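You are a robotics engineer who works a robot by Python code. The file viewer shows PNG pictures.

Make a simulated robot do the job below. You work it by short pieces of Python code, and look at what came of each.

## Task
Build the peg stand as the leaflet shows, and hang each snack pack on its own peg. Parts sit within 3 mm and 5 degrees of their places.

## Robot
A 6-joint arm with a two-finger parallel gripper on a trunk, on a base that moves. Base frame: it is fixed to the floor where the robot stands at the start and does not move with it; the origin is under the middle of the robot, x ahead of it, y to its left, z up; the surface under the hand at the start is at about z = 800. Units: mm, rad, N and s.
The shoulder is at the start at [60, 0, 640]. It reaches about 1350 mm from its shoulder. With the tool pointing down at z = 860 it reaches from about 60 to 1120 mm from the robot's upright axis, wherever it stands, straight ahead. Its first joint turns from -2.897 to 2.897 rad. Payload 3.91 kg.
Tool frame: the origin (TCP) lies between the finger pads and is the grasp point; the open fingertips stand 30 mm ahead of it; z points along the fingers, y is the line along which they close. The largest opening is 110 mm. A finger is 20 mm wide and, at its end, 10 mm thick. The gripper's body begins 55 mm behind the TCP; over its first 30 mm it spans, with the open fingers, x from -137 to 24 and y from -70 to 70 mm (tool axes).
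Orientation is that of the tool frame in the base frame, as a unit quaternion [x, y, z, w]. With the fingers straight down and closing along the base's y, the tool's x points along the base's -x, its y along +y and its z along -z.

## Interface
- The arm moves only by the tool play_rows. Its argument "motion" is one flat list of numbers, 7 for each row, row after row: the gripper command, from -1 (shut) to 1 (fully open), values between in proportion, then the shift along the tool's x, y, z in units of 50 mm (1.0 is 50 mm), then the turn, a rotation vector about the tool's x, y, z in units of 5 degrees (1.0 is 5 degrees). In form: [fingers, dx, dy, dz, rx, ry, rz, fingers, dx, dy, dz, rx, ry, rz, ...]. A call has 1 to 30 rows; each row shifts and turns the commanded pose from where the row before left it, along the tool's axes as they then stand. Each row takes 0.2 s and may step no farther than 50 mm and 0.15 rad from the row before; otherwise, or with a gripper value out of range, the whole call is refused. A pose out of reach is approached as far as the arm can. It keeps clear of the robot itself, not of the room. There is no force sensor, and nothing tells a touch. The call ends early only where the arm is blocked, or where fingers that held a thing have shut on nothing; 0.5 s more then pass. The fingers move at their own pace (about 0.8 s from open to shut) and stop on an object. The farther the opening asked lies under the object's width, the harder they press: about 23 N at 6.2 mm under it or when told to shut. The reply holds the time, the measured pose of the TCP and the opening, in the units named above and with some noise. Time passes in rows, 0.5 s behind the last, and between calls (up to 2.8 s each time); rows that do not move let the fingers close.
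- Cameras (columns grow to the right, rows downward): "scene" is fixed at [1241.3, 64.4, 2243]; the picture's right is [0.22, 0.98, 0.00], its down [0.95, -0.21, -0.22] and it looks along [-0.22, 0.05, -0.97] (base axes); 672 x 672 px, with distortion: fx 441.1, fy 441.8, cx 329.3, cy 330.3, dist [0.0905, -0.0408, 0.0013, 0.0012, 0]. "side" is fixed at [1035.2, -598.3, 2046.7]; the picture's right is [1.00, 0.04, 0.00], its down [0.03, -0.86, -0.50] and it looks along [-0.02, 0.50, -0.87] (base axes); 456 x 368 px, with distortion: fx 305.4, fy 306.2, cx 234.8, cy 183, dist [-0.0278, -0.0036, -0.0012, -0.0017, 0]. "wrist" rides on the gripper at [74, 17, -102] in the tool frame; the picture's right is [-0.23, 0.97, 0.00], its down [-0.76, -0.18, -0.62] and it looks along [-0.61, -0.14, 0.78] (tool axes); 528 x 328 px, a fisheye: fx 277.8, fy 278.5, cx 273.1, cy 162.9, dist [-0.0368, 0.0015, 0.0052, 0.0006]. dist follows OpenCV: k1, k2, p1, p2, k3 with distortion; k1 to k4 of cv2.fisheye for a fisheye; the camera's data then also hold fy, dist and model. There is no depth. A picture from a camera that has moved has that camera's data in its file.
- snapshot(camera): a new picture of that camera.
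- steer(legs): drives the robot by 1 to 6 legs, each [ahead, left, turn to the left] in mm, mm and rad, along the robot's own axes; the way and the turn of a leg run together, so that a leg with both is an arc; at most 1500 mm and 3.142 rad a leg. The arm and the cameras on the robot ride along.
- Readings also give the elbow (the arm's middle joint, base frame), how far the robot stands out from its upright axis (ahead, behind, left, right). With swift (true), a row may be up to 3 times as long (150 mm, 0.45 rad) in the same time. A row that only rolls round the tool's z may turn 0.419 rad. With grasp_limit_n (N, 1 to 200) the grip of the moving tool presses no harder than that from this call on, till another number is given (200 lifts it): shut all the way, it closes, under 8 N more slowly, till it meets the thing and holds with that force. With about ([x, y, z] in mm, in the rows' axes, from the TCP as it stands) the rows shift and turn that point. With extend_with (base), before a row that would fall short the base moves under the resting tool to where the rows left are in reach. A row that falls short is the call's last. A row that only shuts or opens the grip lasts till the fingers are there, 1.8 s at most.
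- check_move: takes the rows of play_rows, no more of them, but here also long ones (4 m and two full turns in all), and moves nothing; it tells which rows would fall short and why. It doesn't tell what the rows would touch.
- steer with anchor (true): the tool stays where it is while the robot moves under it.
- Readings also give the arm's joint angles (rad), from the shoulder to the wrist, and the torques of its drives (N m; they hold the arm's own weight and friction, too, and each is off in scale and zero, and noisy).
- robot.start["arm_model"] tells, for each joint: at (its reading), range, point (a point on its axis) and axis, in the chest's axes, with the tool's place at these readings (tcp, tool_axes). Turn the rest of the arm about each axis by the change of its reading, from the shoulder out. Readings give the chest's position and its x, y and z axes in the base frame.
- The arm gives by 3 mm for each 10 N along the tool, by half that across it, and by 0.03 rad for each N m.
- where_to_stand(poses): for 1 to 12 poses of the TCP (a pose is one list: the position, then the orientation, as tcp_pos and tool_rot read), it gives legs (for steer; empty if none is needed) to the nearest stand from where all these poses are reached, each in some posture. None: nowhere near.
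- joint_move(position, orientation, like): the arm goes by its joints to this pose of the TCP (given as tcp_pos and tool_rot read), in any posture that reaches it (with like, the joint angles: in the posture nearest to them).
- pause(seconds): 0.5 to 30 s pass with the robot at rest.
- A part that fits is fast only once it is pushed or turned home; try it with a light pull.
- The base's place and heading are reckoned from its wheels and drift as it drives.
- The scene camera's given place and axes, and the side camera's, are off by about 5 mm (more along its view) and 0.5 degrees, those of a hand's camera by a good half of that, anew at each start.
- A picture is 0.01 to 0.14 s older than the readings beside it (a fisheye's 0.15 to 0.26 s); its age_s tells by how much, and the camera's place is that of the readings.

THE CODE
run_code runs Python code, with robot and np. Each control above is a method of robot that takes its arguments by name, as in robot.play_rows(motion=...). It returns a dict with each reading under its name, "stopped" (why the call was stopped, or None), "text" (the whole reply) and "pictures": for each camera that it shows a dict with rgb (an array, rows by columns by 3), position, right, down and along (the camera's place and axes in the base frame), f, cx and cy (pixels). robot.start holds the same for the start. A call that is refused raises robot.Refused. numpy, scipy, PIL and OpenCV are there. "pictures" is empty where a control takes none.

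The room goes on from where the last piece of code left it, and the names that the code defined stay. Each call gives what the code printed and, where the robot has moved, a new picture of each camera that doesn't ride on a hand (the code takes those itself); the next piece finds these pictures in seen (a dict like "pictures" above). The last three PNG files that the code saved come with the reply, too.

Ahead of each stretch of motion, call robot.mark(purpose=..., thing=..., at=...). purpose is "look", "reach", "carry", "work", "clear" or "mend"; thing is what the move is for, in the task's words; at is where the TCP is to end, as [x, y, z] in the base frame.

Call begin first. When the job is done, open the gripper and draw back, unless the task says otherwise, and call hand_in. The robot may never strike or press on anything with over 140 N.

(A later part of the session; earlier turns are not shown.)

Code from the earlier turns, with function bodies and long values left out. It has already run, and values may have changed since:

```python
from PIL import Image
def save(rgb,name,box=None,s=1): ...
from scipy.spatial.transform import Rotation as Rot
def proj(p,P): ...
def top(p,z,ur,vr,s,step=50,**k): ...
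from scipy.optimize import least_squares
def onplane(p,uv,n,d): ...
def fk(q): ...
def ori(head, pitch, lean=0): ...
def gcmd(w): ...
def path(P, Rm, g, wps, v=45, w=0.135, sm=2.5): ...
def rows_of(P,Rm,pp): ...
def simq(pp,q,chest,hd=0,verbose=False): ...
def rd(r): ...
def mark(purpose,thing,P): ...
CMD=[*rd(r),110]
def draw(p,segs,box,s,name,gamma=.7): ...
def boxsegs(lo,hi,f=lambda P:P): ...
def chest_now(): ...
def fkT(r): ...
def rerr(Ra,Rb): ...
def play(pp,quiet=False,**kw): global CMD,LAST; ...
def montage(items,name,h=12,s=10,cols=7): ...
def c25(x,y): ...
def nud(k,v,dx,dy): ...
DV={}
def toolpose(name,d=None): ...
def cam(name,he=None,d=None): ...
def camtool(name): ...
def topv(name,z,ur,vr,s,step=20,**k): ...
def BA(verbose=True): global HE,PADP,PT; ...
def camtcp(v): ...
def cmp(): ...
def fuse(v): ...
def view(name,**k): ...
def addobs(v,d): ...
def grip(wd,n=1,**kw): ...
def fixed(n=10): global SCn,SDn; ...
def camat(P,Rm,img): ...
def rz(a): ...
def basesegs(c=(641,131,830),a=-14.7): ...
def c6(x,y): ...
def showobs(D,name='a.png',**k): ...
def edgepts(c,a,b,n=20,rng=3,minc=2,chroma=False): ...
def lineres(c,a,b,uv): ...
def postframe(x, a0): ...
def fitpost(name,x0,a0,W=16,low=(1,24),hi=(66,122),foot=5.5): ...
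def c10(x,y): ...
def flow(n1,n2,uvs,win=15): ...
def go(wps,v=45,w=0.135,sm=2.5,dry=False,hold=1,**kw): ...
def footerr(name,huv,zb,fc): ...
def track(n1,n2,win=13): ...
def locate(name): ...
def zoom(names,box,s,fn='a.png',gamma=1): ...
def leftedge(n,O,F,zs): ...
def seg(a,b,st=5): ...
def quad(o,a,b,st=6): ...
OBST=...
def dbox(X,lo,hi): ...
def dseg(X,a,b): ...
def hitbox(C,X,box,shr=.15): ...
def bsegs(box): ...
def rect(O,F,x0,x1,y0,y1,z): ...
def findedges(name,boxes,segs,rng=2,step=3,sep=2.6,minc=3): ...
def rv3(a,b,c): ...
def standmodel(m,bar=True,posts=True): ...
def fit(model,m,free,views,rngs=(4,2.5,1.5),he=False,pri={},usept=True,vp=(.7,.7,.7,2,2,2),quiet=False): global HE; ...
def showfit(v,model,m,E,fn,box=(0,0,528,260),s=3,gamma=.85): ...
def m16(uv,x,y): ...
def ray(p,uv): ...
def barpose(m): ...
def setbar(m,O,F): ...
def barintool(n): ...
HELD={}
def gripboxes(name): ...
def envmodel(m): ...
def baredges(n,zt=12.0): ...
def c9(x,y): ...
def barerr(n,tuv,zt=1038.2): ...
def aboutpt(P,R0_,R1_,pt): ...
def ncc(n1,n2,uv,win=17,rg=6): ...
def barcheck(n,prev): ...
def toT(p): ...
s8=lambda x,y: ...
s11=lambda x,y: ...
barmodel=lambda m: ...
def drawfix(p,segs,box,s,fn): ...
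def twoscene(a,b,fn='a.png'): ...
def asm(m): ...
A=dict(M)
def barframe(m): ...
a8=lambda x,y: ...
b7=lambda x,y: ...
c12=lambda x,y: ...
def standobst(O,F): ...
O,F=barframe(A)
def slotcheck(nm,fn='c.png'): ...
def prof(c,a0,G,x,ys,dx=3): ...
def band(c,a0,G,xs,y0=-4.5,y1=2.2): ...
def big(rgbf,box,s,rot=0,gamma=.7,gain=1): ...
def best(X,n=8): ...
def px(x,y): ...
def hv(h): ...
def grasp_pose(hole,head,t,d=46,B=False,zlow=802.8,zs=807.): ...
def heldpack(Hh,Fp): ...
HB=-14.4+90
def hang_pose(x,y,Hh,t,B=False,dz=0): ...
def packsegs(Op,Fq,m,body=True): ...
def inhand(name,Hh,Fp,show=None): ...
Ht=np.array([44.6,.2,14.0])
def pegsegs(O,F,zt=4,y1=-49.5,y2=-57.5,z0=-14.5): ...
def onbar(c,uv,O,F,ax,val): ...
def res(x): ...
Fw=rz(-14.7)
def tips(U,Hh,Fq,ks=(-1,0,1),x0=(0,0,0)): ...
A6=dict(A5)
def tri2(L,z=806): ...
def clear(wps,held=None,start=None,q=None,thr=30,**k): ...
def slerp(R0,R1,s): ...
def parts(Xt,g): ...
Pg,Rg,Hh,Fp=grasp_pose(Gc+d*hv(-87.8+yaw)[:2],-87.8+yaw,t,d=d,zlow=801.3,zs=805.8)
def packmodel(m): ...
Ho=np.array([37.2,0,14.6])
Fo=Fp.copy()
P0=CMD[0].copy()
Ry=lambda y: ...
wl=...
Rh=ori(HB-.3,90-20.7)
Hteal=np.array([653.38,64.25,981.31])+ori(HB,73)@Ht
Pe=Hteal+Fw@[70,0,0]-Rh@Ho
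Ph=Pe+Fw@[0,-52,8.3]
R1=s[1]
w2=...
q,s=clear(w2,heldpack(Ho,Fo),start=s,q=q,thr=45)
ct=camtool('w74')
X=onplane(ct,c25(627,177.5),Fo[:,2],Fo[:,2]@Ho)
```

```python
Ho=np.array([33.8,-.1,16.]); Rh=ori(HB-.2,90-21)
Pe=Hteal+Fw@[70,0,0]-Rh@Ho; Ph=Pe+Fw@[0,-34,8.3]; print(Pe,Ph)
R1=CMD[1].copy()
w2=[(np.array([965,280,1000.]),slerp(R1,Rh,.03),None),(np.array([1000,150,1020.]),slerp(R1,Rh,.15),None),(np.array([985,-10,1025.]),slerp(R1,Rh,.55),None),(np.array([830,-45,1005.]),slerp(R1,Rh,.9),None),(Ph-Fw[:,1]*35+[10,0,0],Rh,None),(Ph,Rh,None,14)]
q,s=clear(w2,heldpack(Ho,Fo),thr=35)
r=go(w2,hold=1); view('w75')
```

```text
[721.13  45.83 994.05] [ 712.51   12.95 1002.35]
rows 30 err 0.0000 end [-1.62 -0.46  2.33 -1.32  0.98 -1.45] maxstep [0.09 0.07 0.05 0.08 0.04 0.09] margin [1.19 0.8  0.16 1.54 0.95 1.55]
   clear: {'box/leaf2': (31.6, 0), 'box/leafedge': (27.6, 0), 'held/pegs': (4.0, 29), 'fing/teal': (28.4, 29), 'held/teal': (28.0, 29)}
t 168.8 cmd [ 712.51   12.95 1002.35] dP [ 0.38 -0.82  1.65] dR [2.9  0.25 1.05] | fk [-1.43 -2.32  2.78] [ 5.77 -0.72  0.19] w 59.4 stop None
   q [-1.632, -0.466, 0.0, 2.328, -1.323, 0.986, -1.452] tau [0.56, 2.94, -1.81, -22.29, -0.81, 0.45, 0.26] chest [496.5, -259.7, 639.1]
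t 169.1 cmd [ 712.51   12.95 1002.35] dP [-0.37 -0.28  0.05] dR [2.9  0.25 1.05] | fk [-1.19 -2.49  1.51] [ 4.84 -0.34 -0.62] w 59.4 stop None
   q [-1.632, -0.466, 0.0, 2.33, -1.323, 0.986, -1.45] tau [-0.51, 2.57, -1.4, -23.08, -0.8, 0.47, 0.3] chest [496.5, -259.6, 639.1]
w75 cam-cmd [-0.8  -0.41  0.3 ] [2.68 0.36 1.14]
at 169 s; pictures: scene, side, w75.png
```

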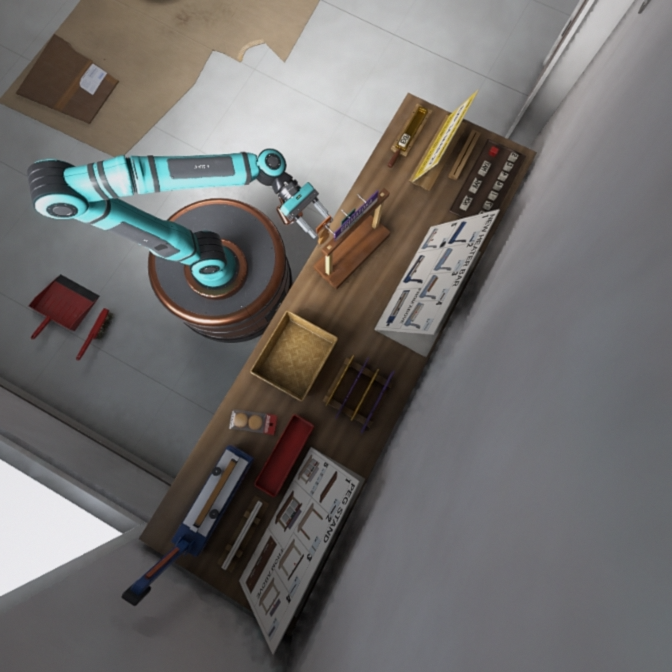

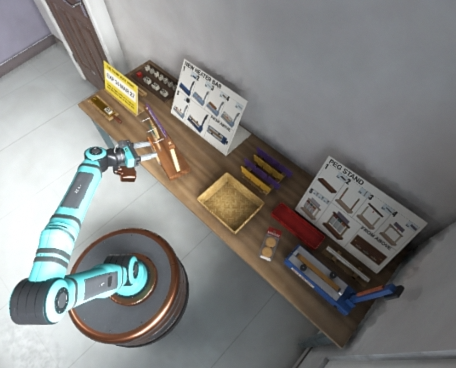

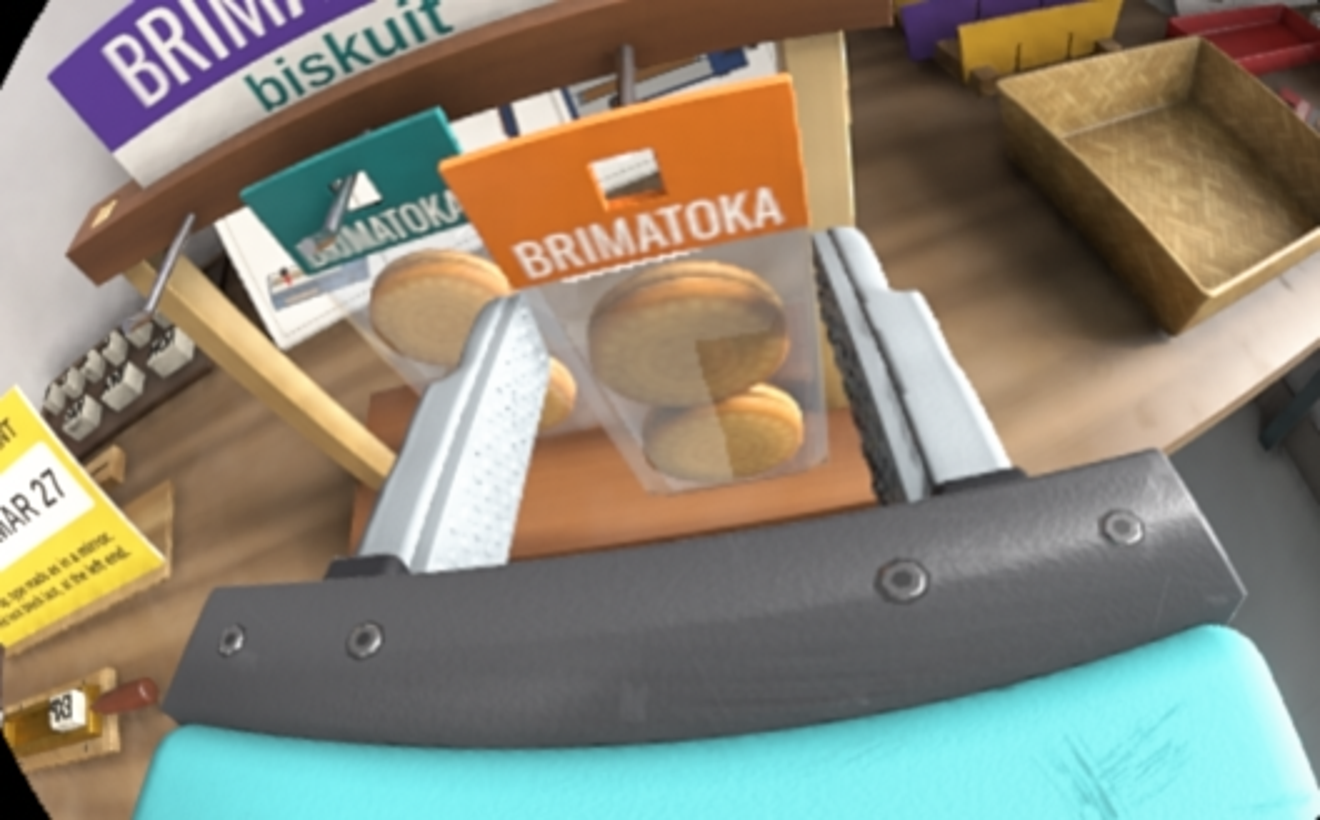

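```python
ct=camtool('w75')
PEG={'root':np.array([0,45.0,-5.0]),'bend':np.array([0,8.5,-5.1]),'tip':np.zeros(3)}
def pegfit(obs,Hh,Fq,x0=(0,5,0),rs=100):
    Gs=np.array([-Fq[:,1],-Fq[:,2],Fq[:,0]]).T; U=np.array([c25(*o[2]) for o in obs]); X=np.array([PEG[o[1]]+[70*o[0],0,0] for o in obs])
    T=lambda x,X:Hh+(x[:3]+X@Rot.from_rotvec(x[3:]).as_matrix().T)@Gs.T
    o=least_squares(lambda x:np.r_[(proj(ct,T(x,X))-U).ravel()/.6,x[3:]*rs],[*x0,0,0,0]); print('tip rel. hole',o.x[:3],np.degrees(o.x[3:]),np.round(o.fun[:-3]*.6,1),'sd',np.sqrt(np.diag(np.linalg.inv(o.jac.T@o.jac)))[:3]); return lambda X:T(o.x,np.array(X,float))
T=pegfit([(0,'root',(627,50)),(-1,'tip',(307,249)),(-2,'tip',(127,326)),(-2,'root',(191,219)),(-2,'bend',(150,312)),(-1,'bend',(330,236))],Ho,Fo)
segs=[(T(PEG['root']+[70*k,0,0]),T(PEG['bend']+[70*k,0,0]),(255,0,0)) for k in(0,-1,-2)]+[(T([70*k,0,0]),T(PEG['bend']+[70*k,0,0])) for k in(0,-1,-2)]
draw(ct,segs,(30,5,280,145),5.5,'a.png',1); save(ct['rgb'],'b.png',(225,10,280,90),12)
HELD['w75']=[(Ho,Fo,(-132,-32,-8),(15,32,8)),(Ho,Fo,(-140,38,-42),(8,102,-26))]
A7=dict(A6); E=fit(asm,A7,['du','dv','da','rz'],['w75'],pri={'du':(A6['du'],2),'dv':(A6['dv'],3),'da':(A6['da'],.5),'rz':(A['rz'],.5)},usept=False,vp=(1.5,1.5,1.2,4,4,4))
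O7,F7=barframe(A7); P,Rm=toolpose('w75'); print((P+Rm@Ho-O7)@F7)
```

```text
tip rel. hole [-0.15  6.83  0.84] [ 0.19 -0.45 -0.31] [-0.   0.5  0.2 -0.3  0.1  0.5  0.1 -0.4 -0.3  0.2 -0.2 -0.4] sd [0.36 0.64 0.53]
du=-1.83(0.97) dv=7.98(2.44) da=6.10(0.58) rz=1037.64(1.06) | med res 0.24
   w75 338 [  0.15   5.09   4.73   5.29 -32.69  44.56] tcp [ 712.07   17.7  1007.25]
[ 63.05 -75.6   -6.92]
at 169 s; pictures: a.png, b.png
```

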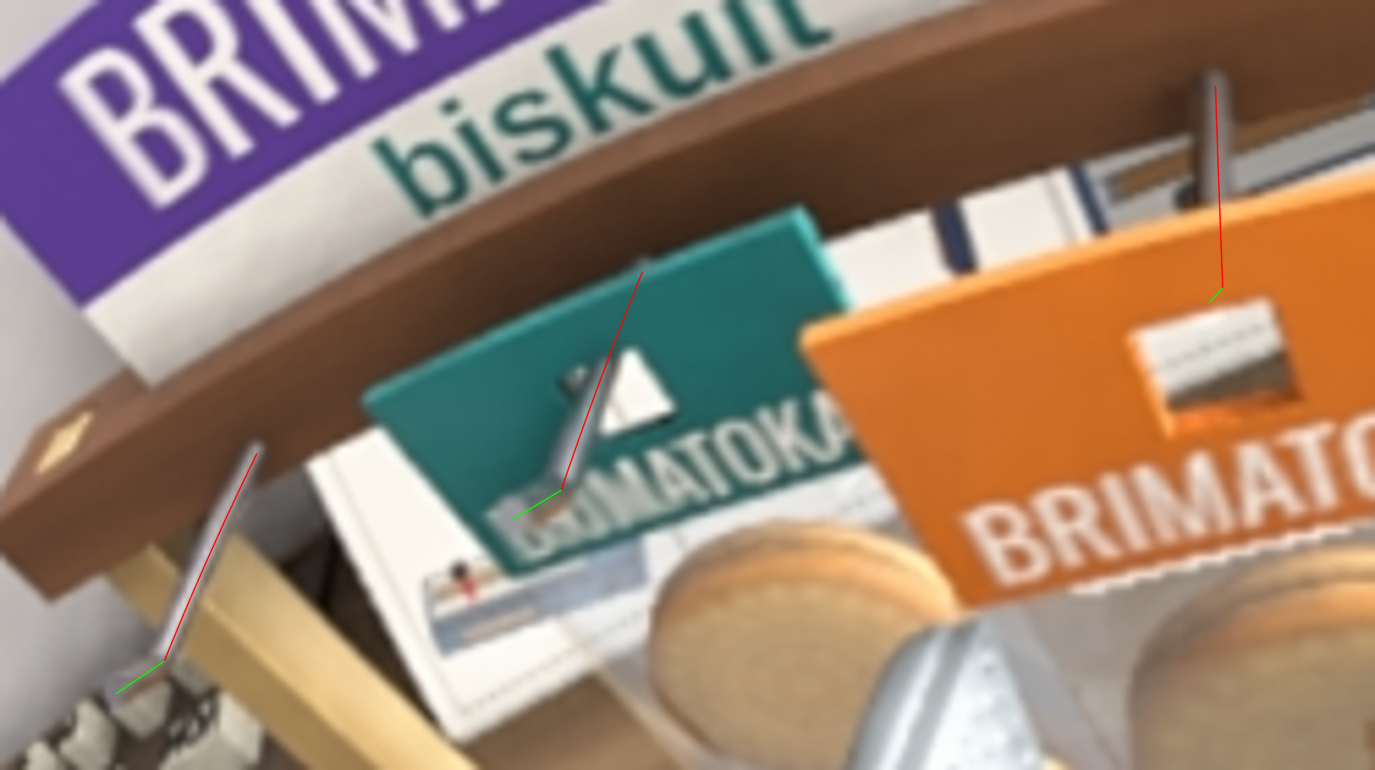

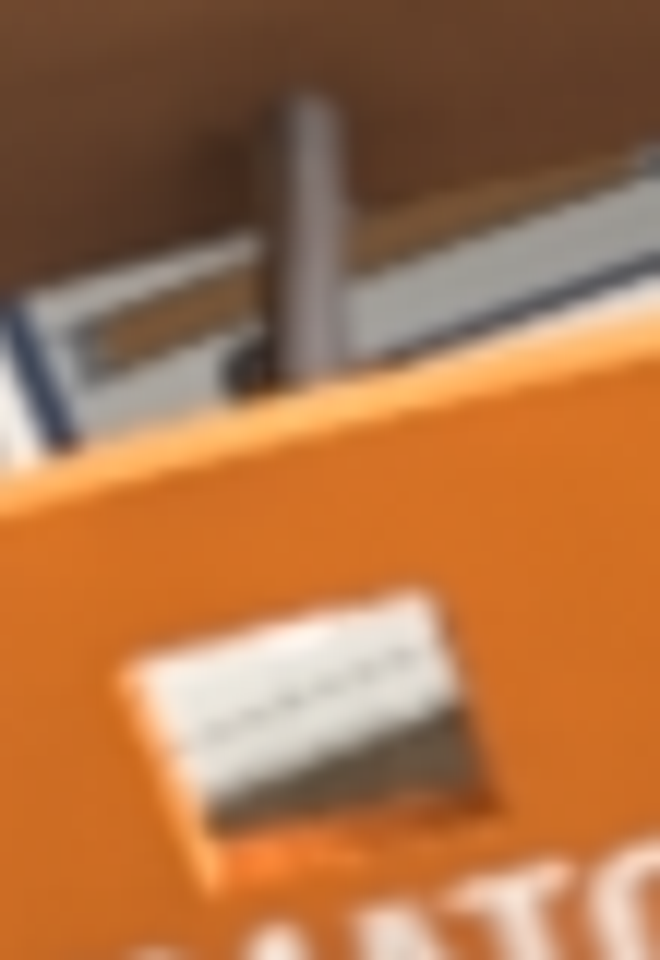

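```python
DV['w75']=np.zeros(6); P0=CMD[0].copy(); R0=CMD[1].copy()
Rs=Rot.from_rotvec(Fw[:,1]*np.radians(-2)).as_matrix()@R0; P1=aboutpt(P0,R0,Rs,Ho); print((P1-P0)@Fw)
r=go([(P0+Fw@[-.3,6,.2],None,None,4),(P0+Fw@[-.3,14.5,-3.1],None,None,4),(P1+Fw@[.3,25,-4.5],Rs,None,6),(P1+Fw@[.4,30,-6.3],Rs,None,3)],sm=1,hold=3); view('w76')
```

```text
[0.9  0.   0.02]
t 171.6 cmd [721.38  41.63 996.07] dP [-1.35  0.74  1.63] dR [-2.59 -0.08 -1.84] | fk [-1.59 -1.55  1.28] [ 0.78 -0.29  0.49] w 59.4 stop None
   q [-1.553, -0.428, 0.0, 2.318, -1.346, 0.918, -1.478] tau [0.0, 0.58, -1.28, -22.74, -0.61, 0.58, 0.31] chest [496.5, -259.5, 639.1]
w76 cam-cmd [-1.17  1.08  0.63] [-0.41  0.7   1.9 ]
at 172 s; pictures: scene, side, w76.png
```

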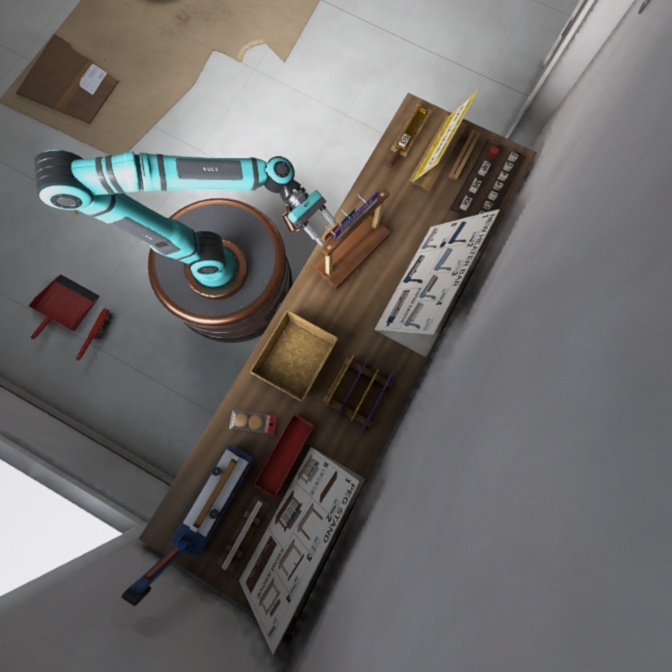

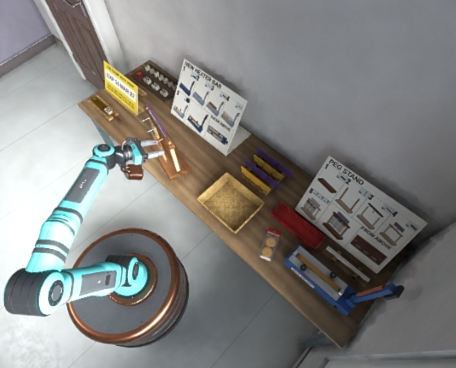

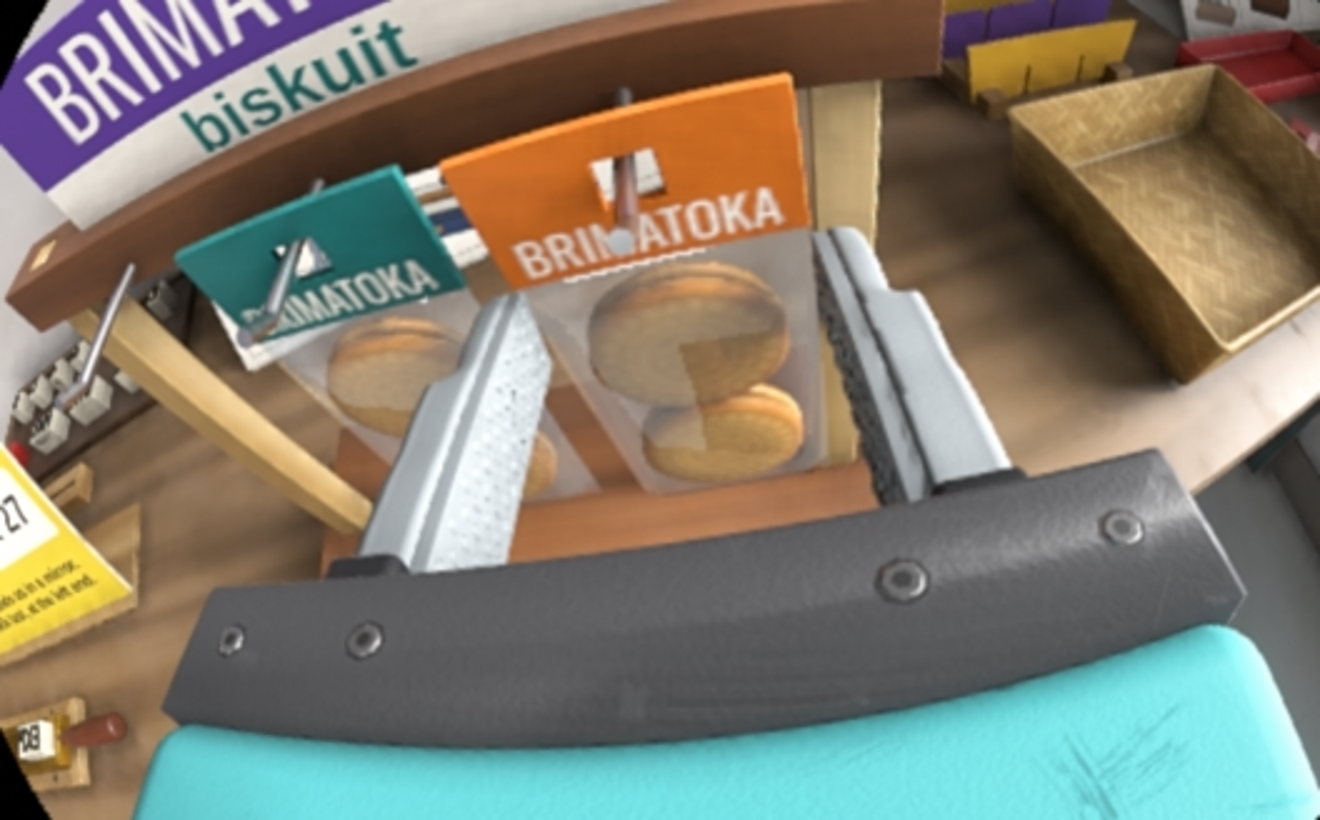

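```python
ct=camtool('w76')
T=pegfit([(0,'root',(624,96)),(0,'tip',(621,241)),(-1,'tip',(246,336)),(-1,'root',(319,186)),(-2,'tip',(60,403)),(-2,'root',(132,269)),(-2,'bend',(82,388)),(-1,'bend',(268,320))],Ho,Fo,rs=20)
Gs=np.array([-Fo[:,1],-Fo[:,2],Fo[:,0]]).T
for y in(1.5,4):
    print([np.round((onplane(ct,c25(*p),Gs[:,1],Gs[:,1]@Ho+y)-Ho)@Gs,1) for p in[(394,172),(462,288),(598,490),(178,260)]])
print([(np.array([x,-39.7,30])-Ho)@Gs for x in(-10,10)])
```

```text
tip rel. hole [  0.75 -23.16   7.77] [-0.14  1.6  -0.01] [-0.1  0.   0.4 -0.1 -1.1  1.  -0.6  0.5 -0.2  0.4 -0.3  0.6  0.8 -1.4  1.1 -1.1] sd [0.2  0.47 0.46]
[array([-38.4,   1.5,  14.2]), array([-40.3,   1.5, -18.5]), array([ -44.1,    1.5, -122.3]), array([-96.4,   1.5,  15.4])]
[array([-39.9,   4. ,  12.6]), array([-41.9,   4. , -21. ]), array([ -45.8,    4. , -127.6]), array([-99.5,   4. ,  13.8])]
[array([-39.6 ,  -2.63, -45.91]), array([-39.6 ,   4.54, -27.24])]
at 172 s; pictures: none, as the robot has not moved
```

```python
r=go([(CMD[0]+Fw@[.8,1.2,-.8],None,None,3)],sm=1,hold=1)
mark('clear','orange snack pack',CMD[0]+Fw@[2,-60,5])
r=grip(65,3); view('w77')
```

```text
t 172.3 cmd [722.45  42.59 995.27] dP [-1.1  -0.51  0.13] dR [-2.59 -0.08 -1.84] | fk [-1.76 -1.86  2.18] [ 1.34 -0.26 -0.34] w 59.4 stop None
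   q [-1.55, -0.428, 0.0, 2.318, -1.347, 0.916, -1.478] tau [0.71, 0.68, -1.36, -22.63, -0.69, 0.57, 0.36] chest [496.5, -259.5, 639.1]
t 173.5 cmd [722.45  42.59 995.27] dP [0.09 0.55 1.33] dR [-1.52  1.8   1.92] | fk [-1.46 -1.43  2.15] [ 0.83 -0.86  1.15] w 65.0 stop None
   q [-1.548, -0.428, 0.0, 2.318, -1.347, 0.913, -1.48] tau [-0.17, 0.58, -1.5, -22.33, -0.76, 0.6, 0.32] chest [496.5, -259.5, 639.1]
w77 cam-cmd [-1.11  1.18  0.88] [-1.09  1.27  0.89]
at 174 s; pictures: scene, side, w77.png
```

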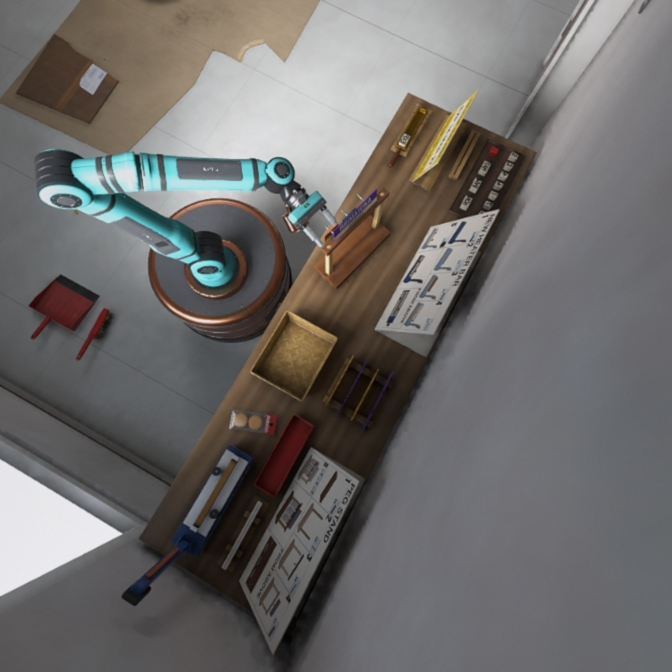

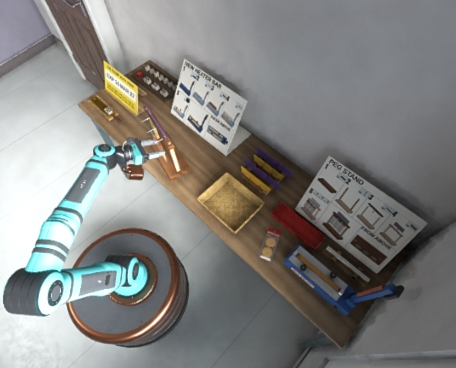

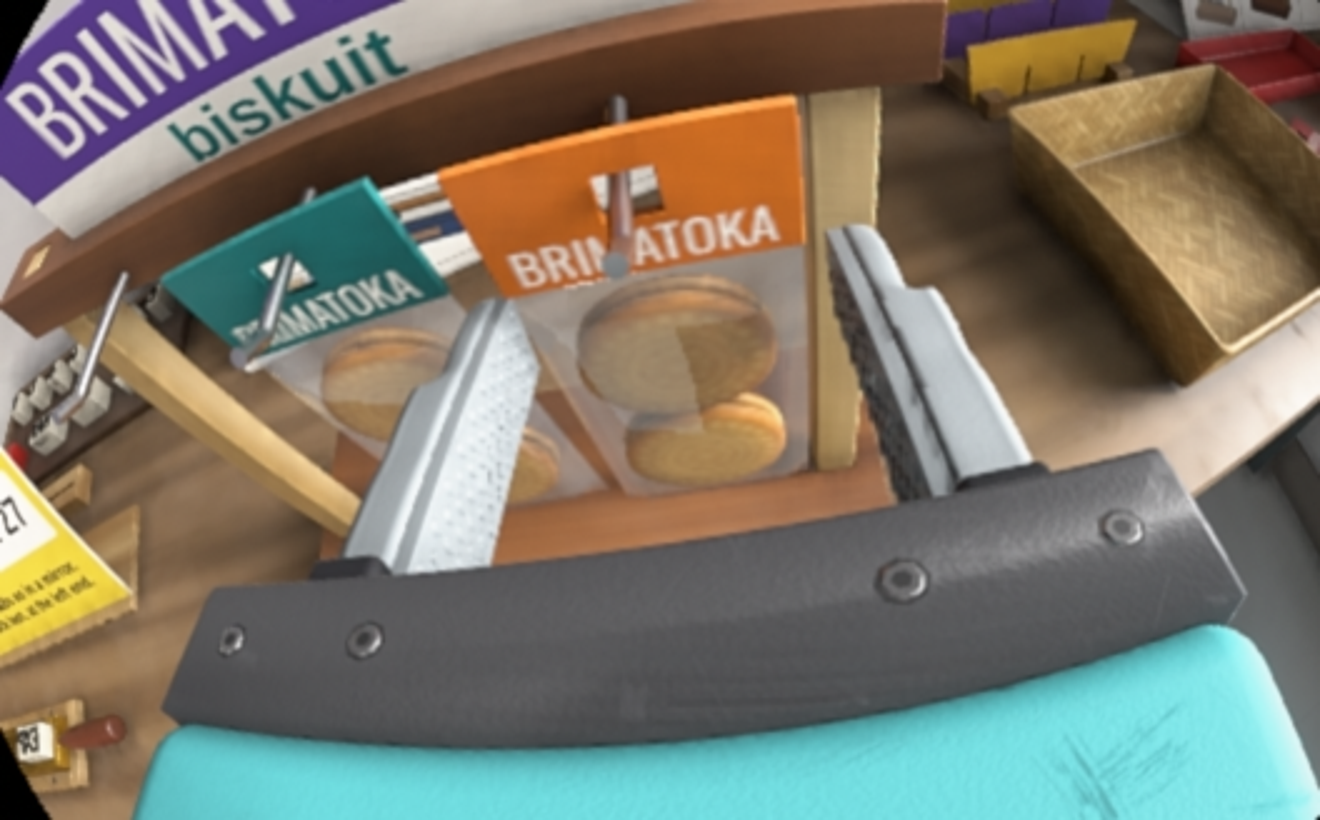

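```python
view('w78'); ct=camtool('w77')
T=pegfit([(0,'root',(619,103)),(0,'tip',(615,265)),(-1,'tip',(239,357)),(-1,'root',(311,194)),(-2,'tip',(56,417)),(-2,'root',(124,276)),(-2,'bend',(79,400)),(-1,'bend',(262,339))],Ho,Fo,rs=20)
zoom(['w76','w78'],(50,50,270,210),3.2)
```

```text
w78 cam-cmd [-1.11  1.18  0.88] [-1.09  1.27  0.89]
tip rel. hole [ -0.28 -27.26   7.31] [ 1.98  1.41 -0.41] [-0.   0.   0.5  0.2 -1.   0.8 -0.9  0.7  0.1  0.5  0.1  0.8  0.5 -1.2  0.7 -1.9] sd [0.2  0.46 0.47]
Traceback (most recent call last):
  File "code147", line 3, in <module>
    zoom(['w76','w78'],(50,50,270,210),3.2)
    ~~~~^^^^^^^^^^^^^^^^^^^^^^^^^^^^^^^^^^^
  File "code32", line 11, in zoom
    ims=[np.array(Image.fromarray((255*(VIEWS[n]['rgbf']/255)**gamma).astype(np.uint8)).crop(box).resize(((box[2]-box[0])*s,(box[3]-box[1])*s),Image.BICUBIC)) for n in names]
                  ~~~~~~~~~~~~~~~~~~~~~~~~~~~~~~~~~~~~~~~~~~~~~~~~~~~~~~~~~~~~~~~~~~~~~~~~~~~~~~~~~~~~~~^^^^^^^^^^^^^^^^^^^^^^^^^^^^^^^^^^^^^^^^^^^^^^^^^^^^^
TypeError: 'float' object cannot be interpreted as an integer
at 174 s; pictures: w78.png
```

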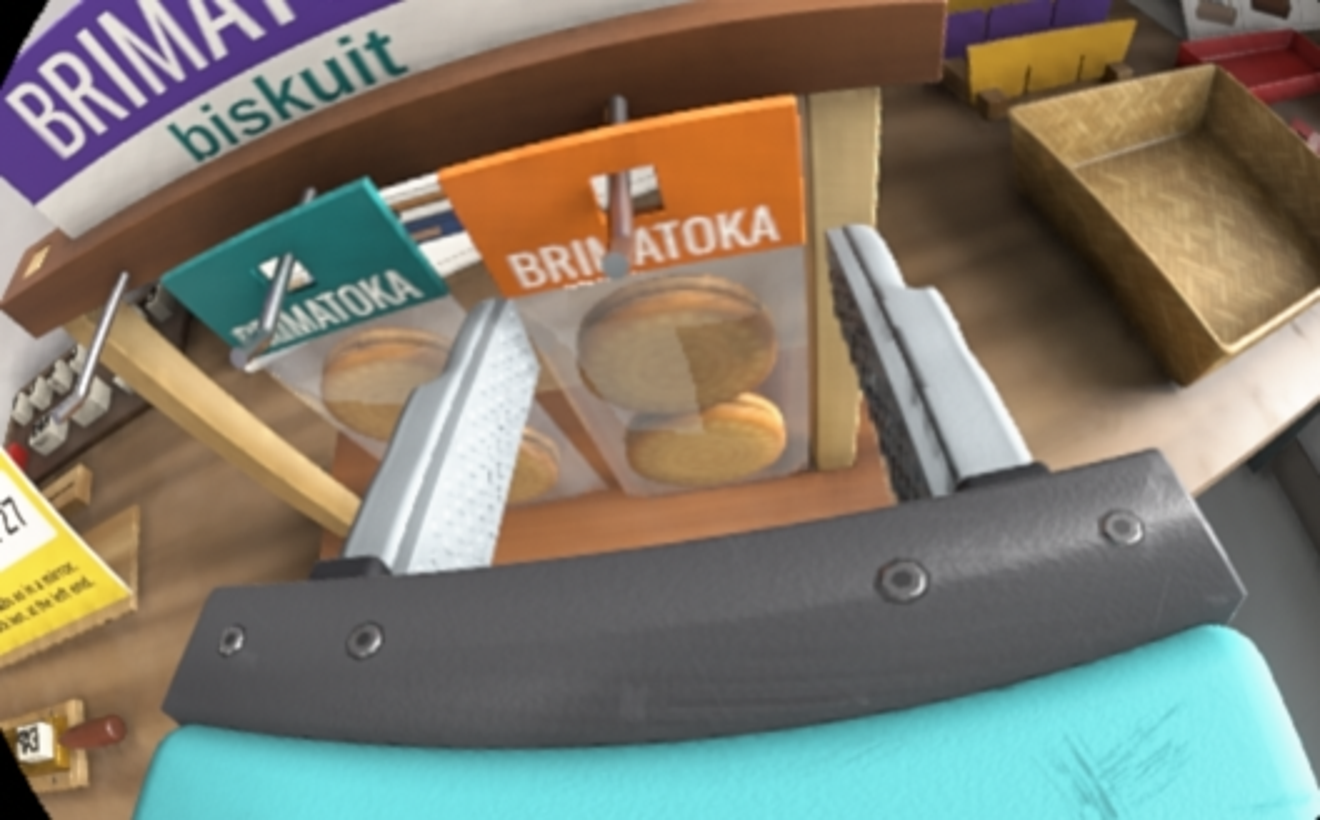

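```python
P0=CMD[0].copy()
r=go([(P0+Fw@[.5,-14,0],None,None,6),(P0+Fw@[2,-60,12],None,None,22)],hold=3); view('w79')
```

```text
t 175.8 cmd [ 709.16  -15.95 1007.27] dP [ 0.88 -0.08  1.93] dR [-1.52  1.8   1.92] | fk [-1.06 -1.64  1.2 ] [ 0.18 -0.93 -0.58] w 65.0 stop None
   q [-1.71, -0.496, 0.0, 2.337, -1.293, 1.077, -1.491] tau [0.36, 4.57, -1.5, -22.54, -0.92, 0.57, 0.3] chest [496.5, -259.7, 639.1]
w79 cam-cmd [-2.11 -0.16 -0.45] [-0.03  1.79 -0.32]
at 176 s; pictures: scene, side, w79.png
```

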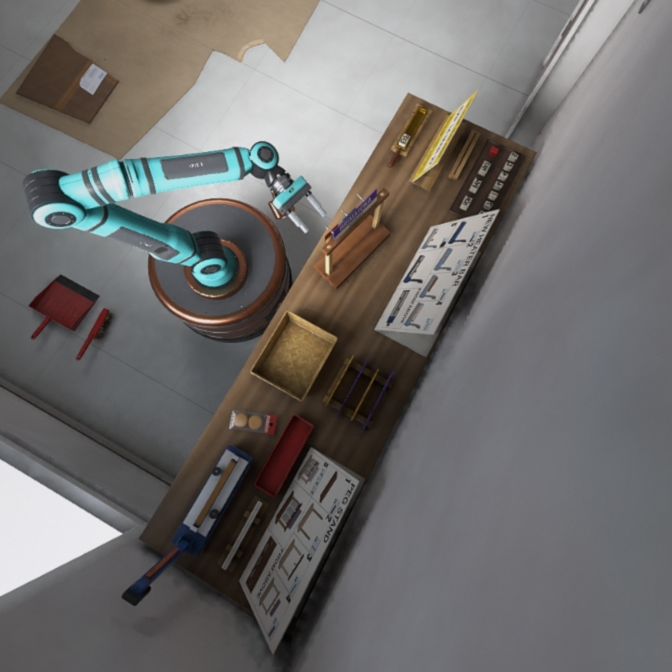

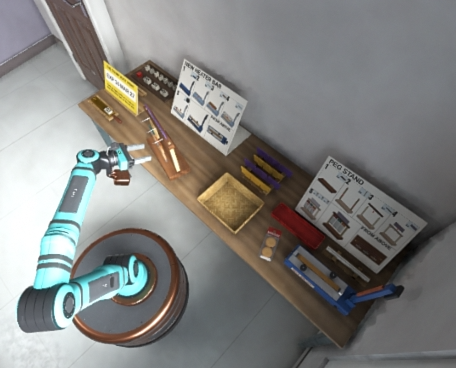

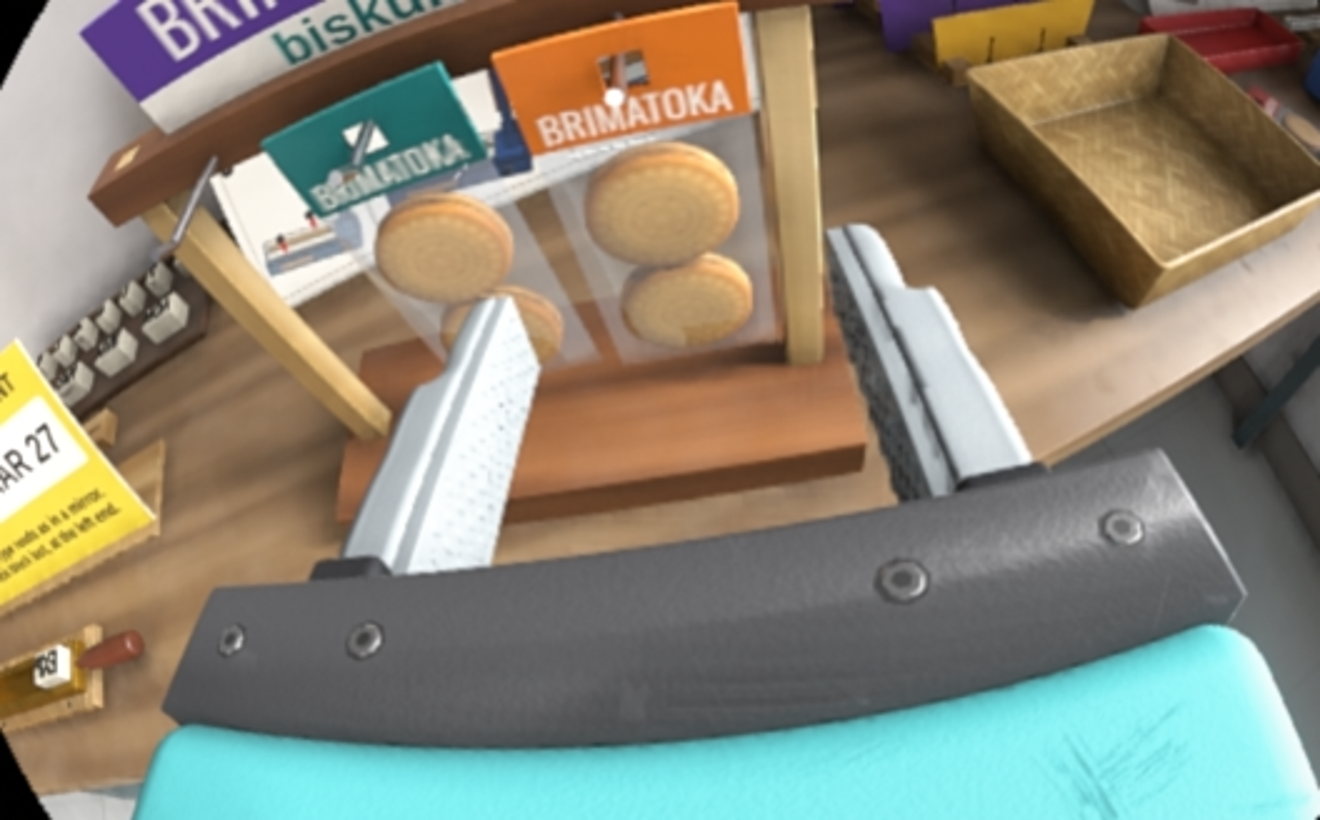

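```python
view('w80',show=False)
def asm2(m):
    mm=dict(m); F=rz(m['ba']); O=np.array([m['bu'],m['bv'],0])+F@[m['du'],m['dv'],0]; t=np.radians(m['da'])*115; e=np.radians(m['xr'])*10
    mm.update(ru=O[0],rv=O[1],ra=m['ba']+m['da'],rp=0,rr=-np.degrees(m['dv']/220)+m['xr'],Au=m['du'],Bu=m['du'],Av=m['dv']-t+e,Bv=m['dv']+t+e,Az=m['rz']-.3,Bz=m['rz']-.3)
    B,S=standmodel(mm); B=[B[0],B[1],B[3],B[5]]; t=np.tan(np.radians(m['ta'])); Ob,Fb=B[3][:2]
    B.append((Ob+Fb@[m['cx'],0,-7],Fb@Rot.from_euler('x',m['cr'],degrees=True).as_matrix(),(-90,-1.5,7),(90,1.5,7+m['ch'])))
    S=[s for b in B for s in bsegs(b)]+[(np.array([200,m['tv']-440*t,801.]),np.array([940,m['tv']+300*t,801.]))]
    for k,x in(('r',-70),('t',0),('o',70)):
        if k+'_y' not in m: continue
        Op=Ob+Fb@[x+m[k+'_x'],m[k+'_y'],m[k+'_z']]; Fq=rz(m['ba']+m['da']+m[k+'_yaw'])@Rot.from_euler('yx',[m[k+'_sw'],m[k+'_pt']],degrees=True).as_matrix()
        hd=(Op,Fq,(-30,-1,-20.2),(30,1,13.3)); B+=[hd,(Op,Fq,(-28.5,-.3,-127),(28.5,.3,-21)),(Op,Fq,(-23,-6,-121),(23,6,-27))]
        S+=[s for s in bsegs(hd) if ((s[0]+s[1])/2-Op)@Fq[:,2]>-20]+[(Op+Fq@[sx,0,-22],Op+Fq@[sx,0,-128]) for sx in(-30,30)]
    return B,S
A8=dict(A6); A8.update(dv=-4,xr=1,cx=0,cr=2.5,ch=52)
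for k,x,sw in(('t',-2,-2),('o',.5,0)): A8.update({k+'_x':x,k+'_y':-31,k+'_z':-17.4,k+'_yaw':0,k+'_sw':sw,k+'_pt':0})
showfit('w80',asm2,A8,None,'a.png')
```

```text
w80 cam-cmd [-2.11 -0.16 -0.45] [-0.03  1.79 -0.32]
at 176 s; pictures: a.png
```

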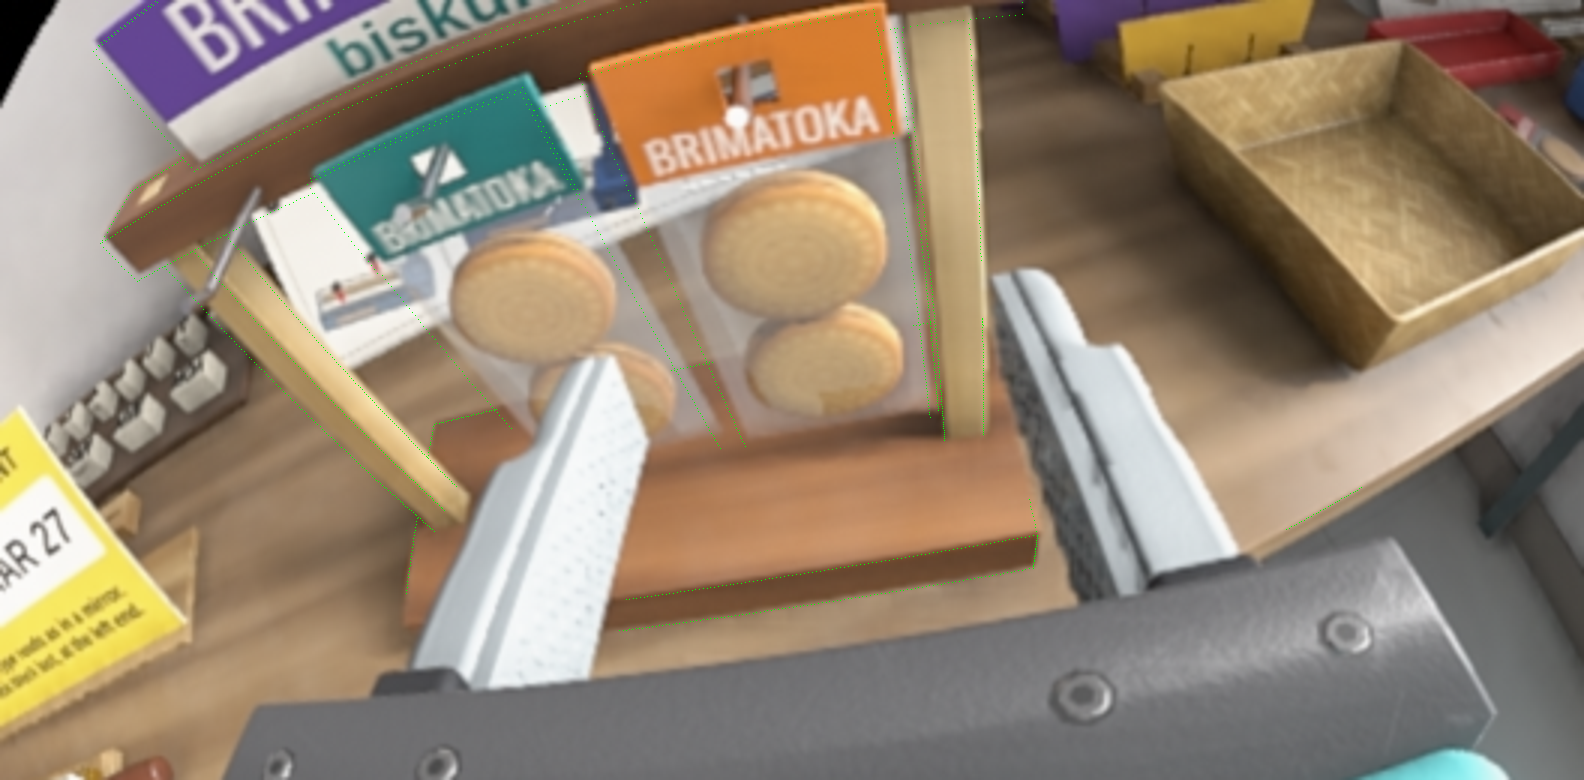

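```python
def fitall(m,views,packs,rngs=(3,2,1.5),extra=()):
    free=['du','dv','da','rz','xr','cr','cx','ch']+[k+s for k in packs for s in('_x','_y','_z','_yaw','_sw','_pt')]+list(extra)
    pri={'du':(1,2),'dv':(m['dv'],4),'da':(-.8,.7),'rz':(1038.4,.4),'xr':(1,1.5),'cr':(2.5,1.5),'cx':(0,.7),'ch':(52,.7)}
    for k in packs: pri.update({k+'_x':(0,3),k+'_y':(-32,3),k+'_z':(-17.4,.5),k+'_yaw':(0,5),k+'_sw':(0,4),k+'_pt':(0,1.5)})
    return fit(asm2,m,free,views,rngs=rngs,pri=pri,usept=False,vp=(1.2,1.2,1.,3,3,3))
DV['w80']=np.array([0,0,0,.004,.005,0]); E=fitall(A8,['w80'],'to'); showfit('w80',asm2,A8,E,'a.png')
```

```text
du=1.58(0.39) dv=-3.22(0.68) da=-0.89(0.28) rz=1037.87(0.34) xr=2.90(0.41) cr=1.50(0.68) cx=0.95(0.60) ch=52.00(0.70) t_x=-3.52(2.17) t_y=-33.19(3.28) t_z=-17.40(0.50) t_yaw=-3.19(1.90) t_sw=-4.44(0.82) t_pt=0.11(1.17) o_x=1.05(0.40) o_y=-31.99(0.73) o_z=-17.35(0.48) o_yaw=0.24(1.91) o_sw=0.68(0.18) o_pt=1.06(0.50) | med res 0.15
   w80 550 [-0.38 -0.48 -2.39  3.3   2.9   2.06] tcp [ 708.17  -16.55 1005.62]
at 176 s; pictures: a.png
```

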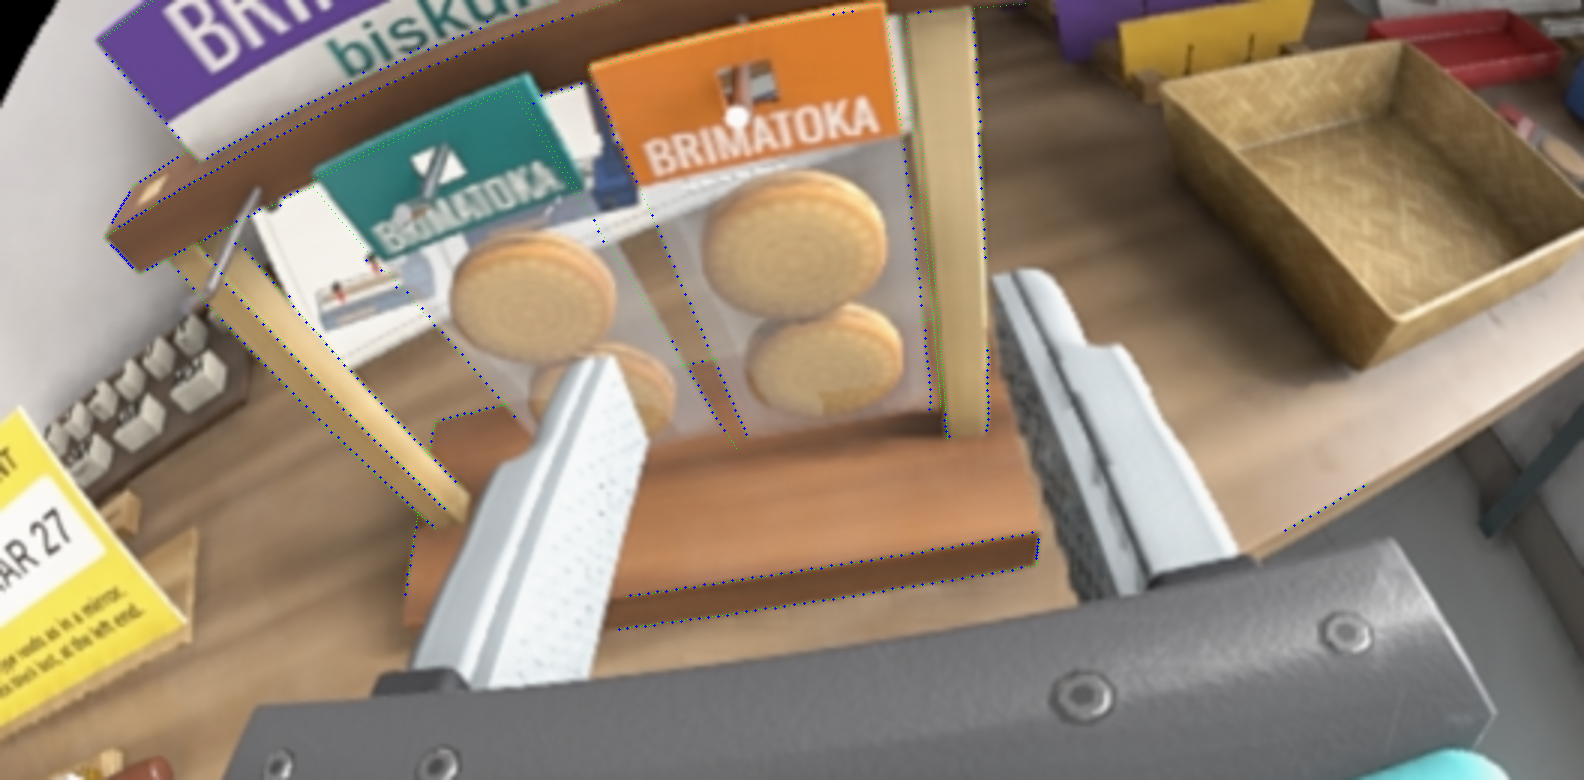

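```python
fixed(16); SC2p=SCn; SD2p=SDn
ur,vr=(1150,1450),(20,340)
a=top(SCn,806,ur,vr,2.3,20); b=topv('w2',806,ur,vr,2.3,20)
Image.fromarray(np.hstack([np.array(a),np.array(b)])).save('a.png')
a=top(SDn,806,ur,vr,2.3,20); b=topv('w1',806,ur,vr,2.3,20)
Image.fromarray(np.hstack([np.array(a),np.array(b)])).save('b.png')
print(toT(SCn)['position'],toT(SDn)['position'])
for k in('basket','sealer','leaf1','wall'): print(k,OBST[k][0].min(0),OBST[k][0].max(0),OBST[k][1])
```

```text
[1228.43  343.2  2242.73] [1513.4  -287.2  2046.05]
basket [955.  35. 875.] [1190.  228.  875.] 3
sealer [1418.  100.  880.] [1725.  190. 1180.] 0
leaf1 [1302.  322.  802.] [1722.  472. 1064.] 0
wall [  0. 540. 800.] [1800.  540. 1400.] 0
at 176 s; pictures: a.png, b.png
```

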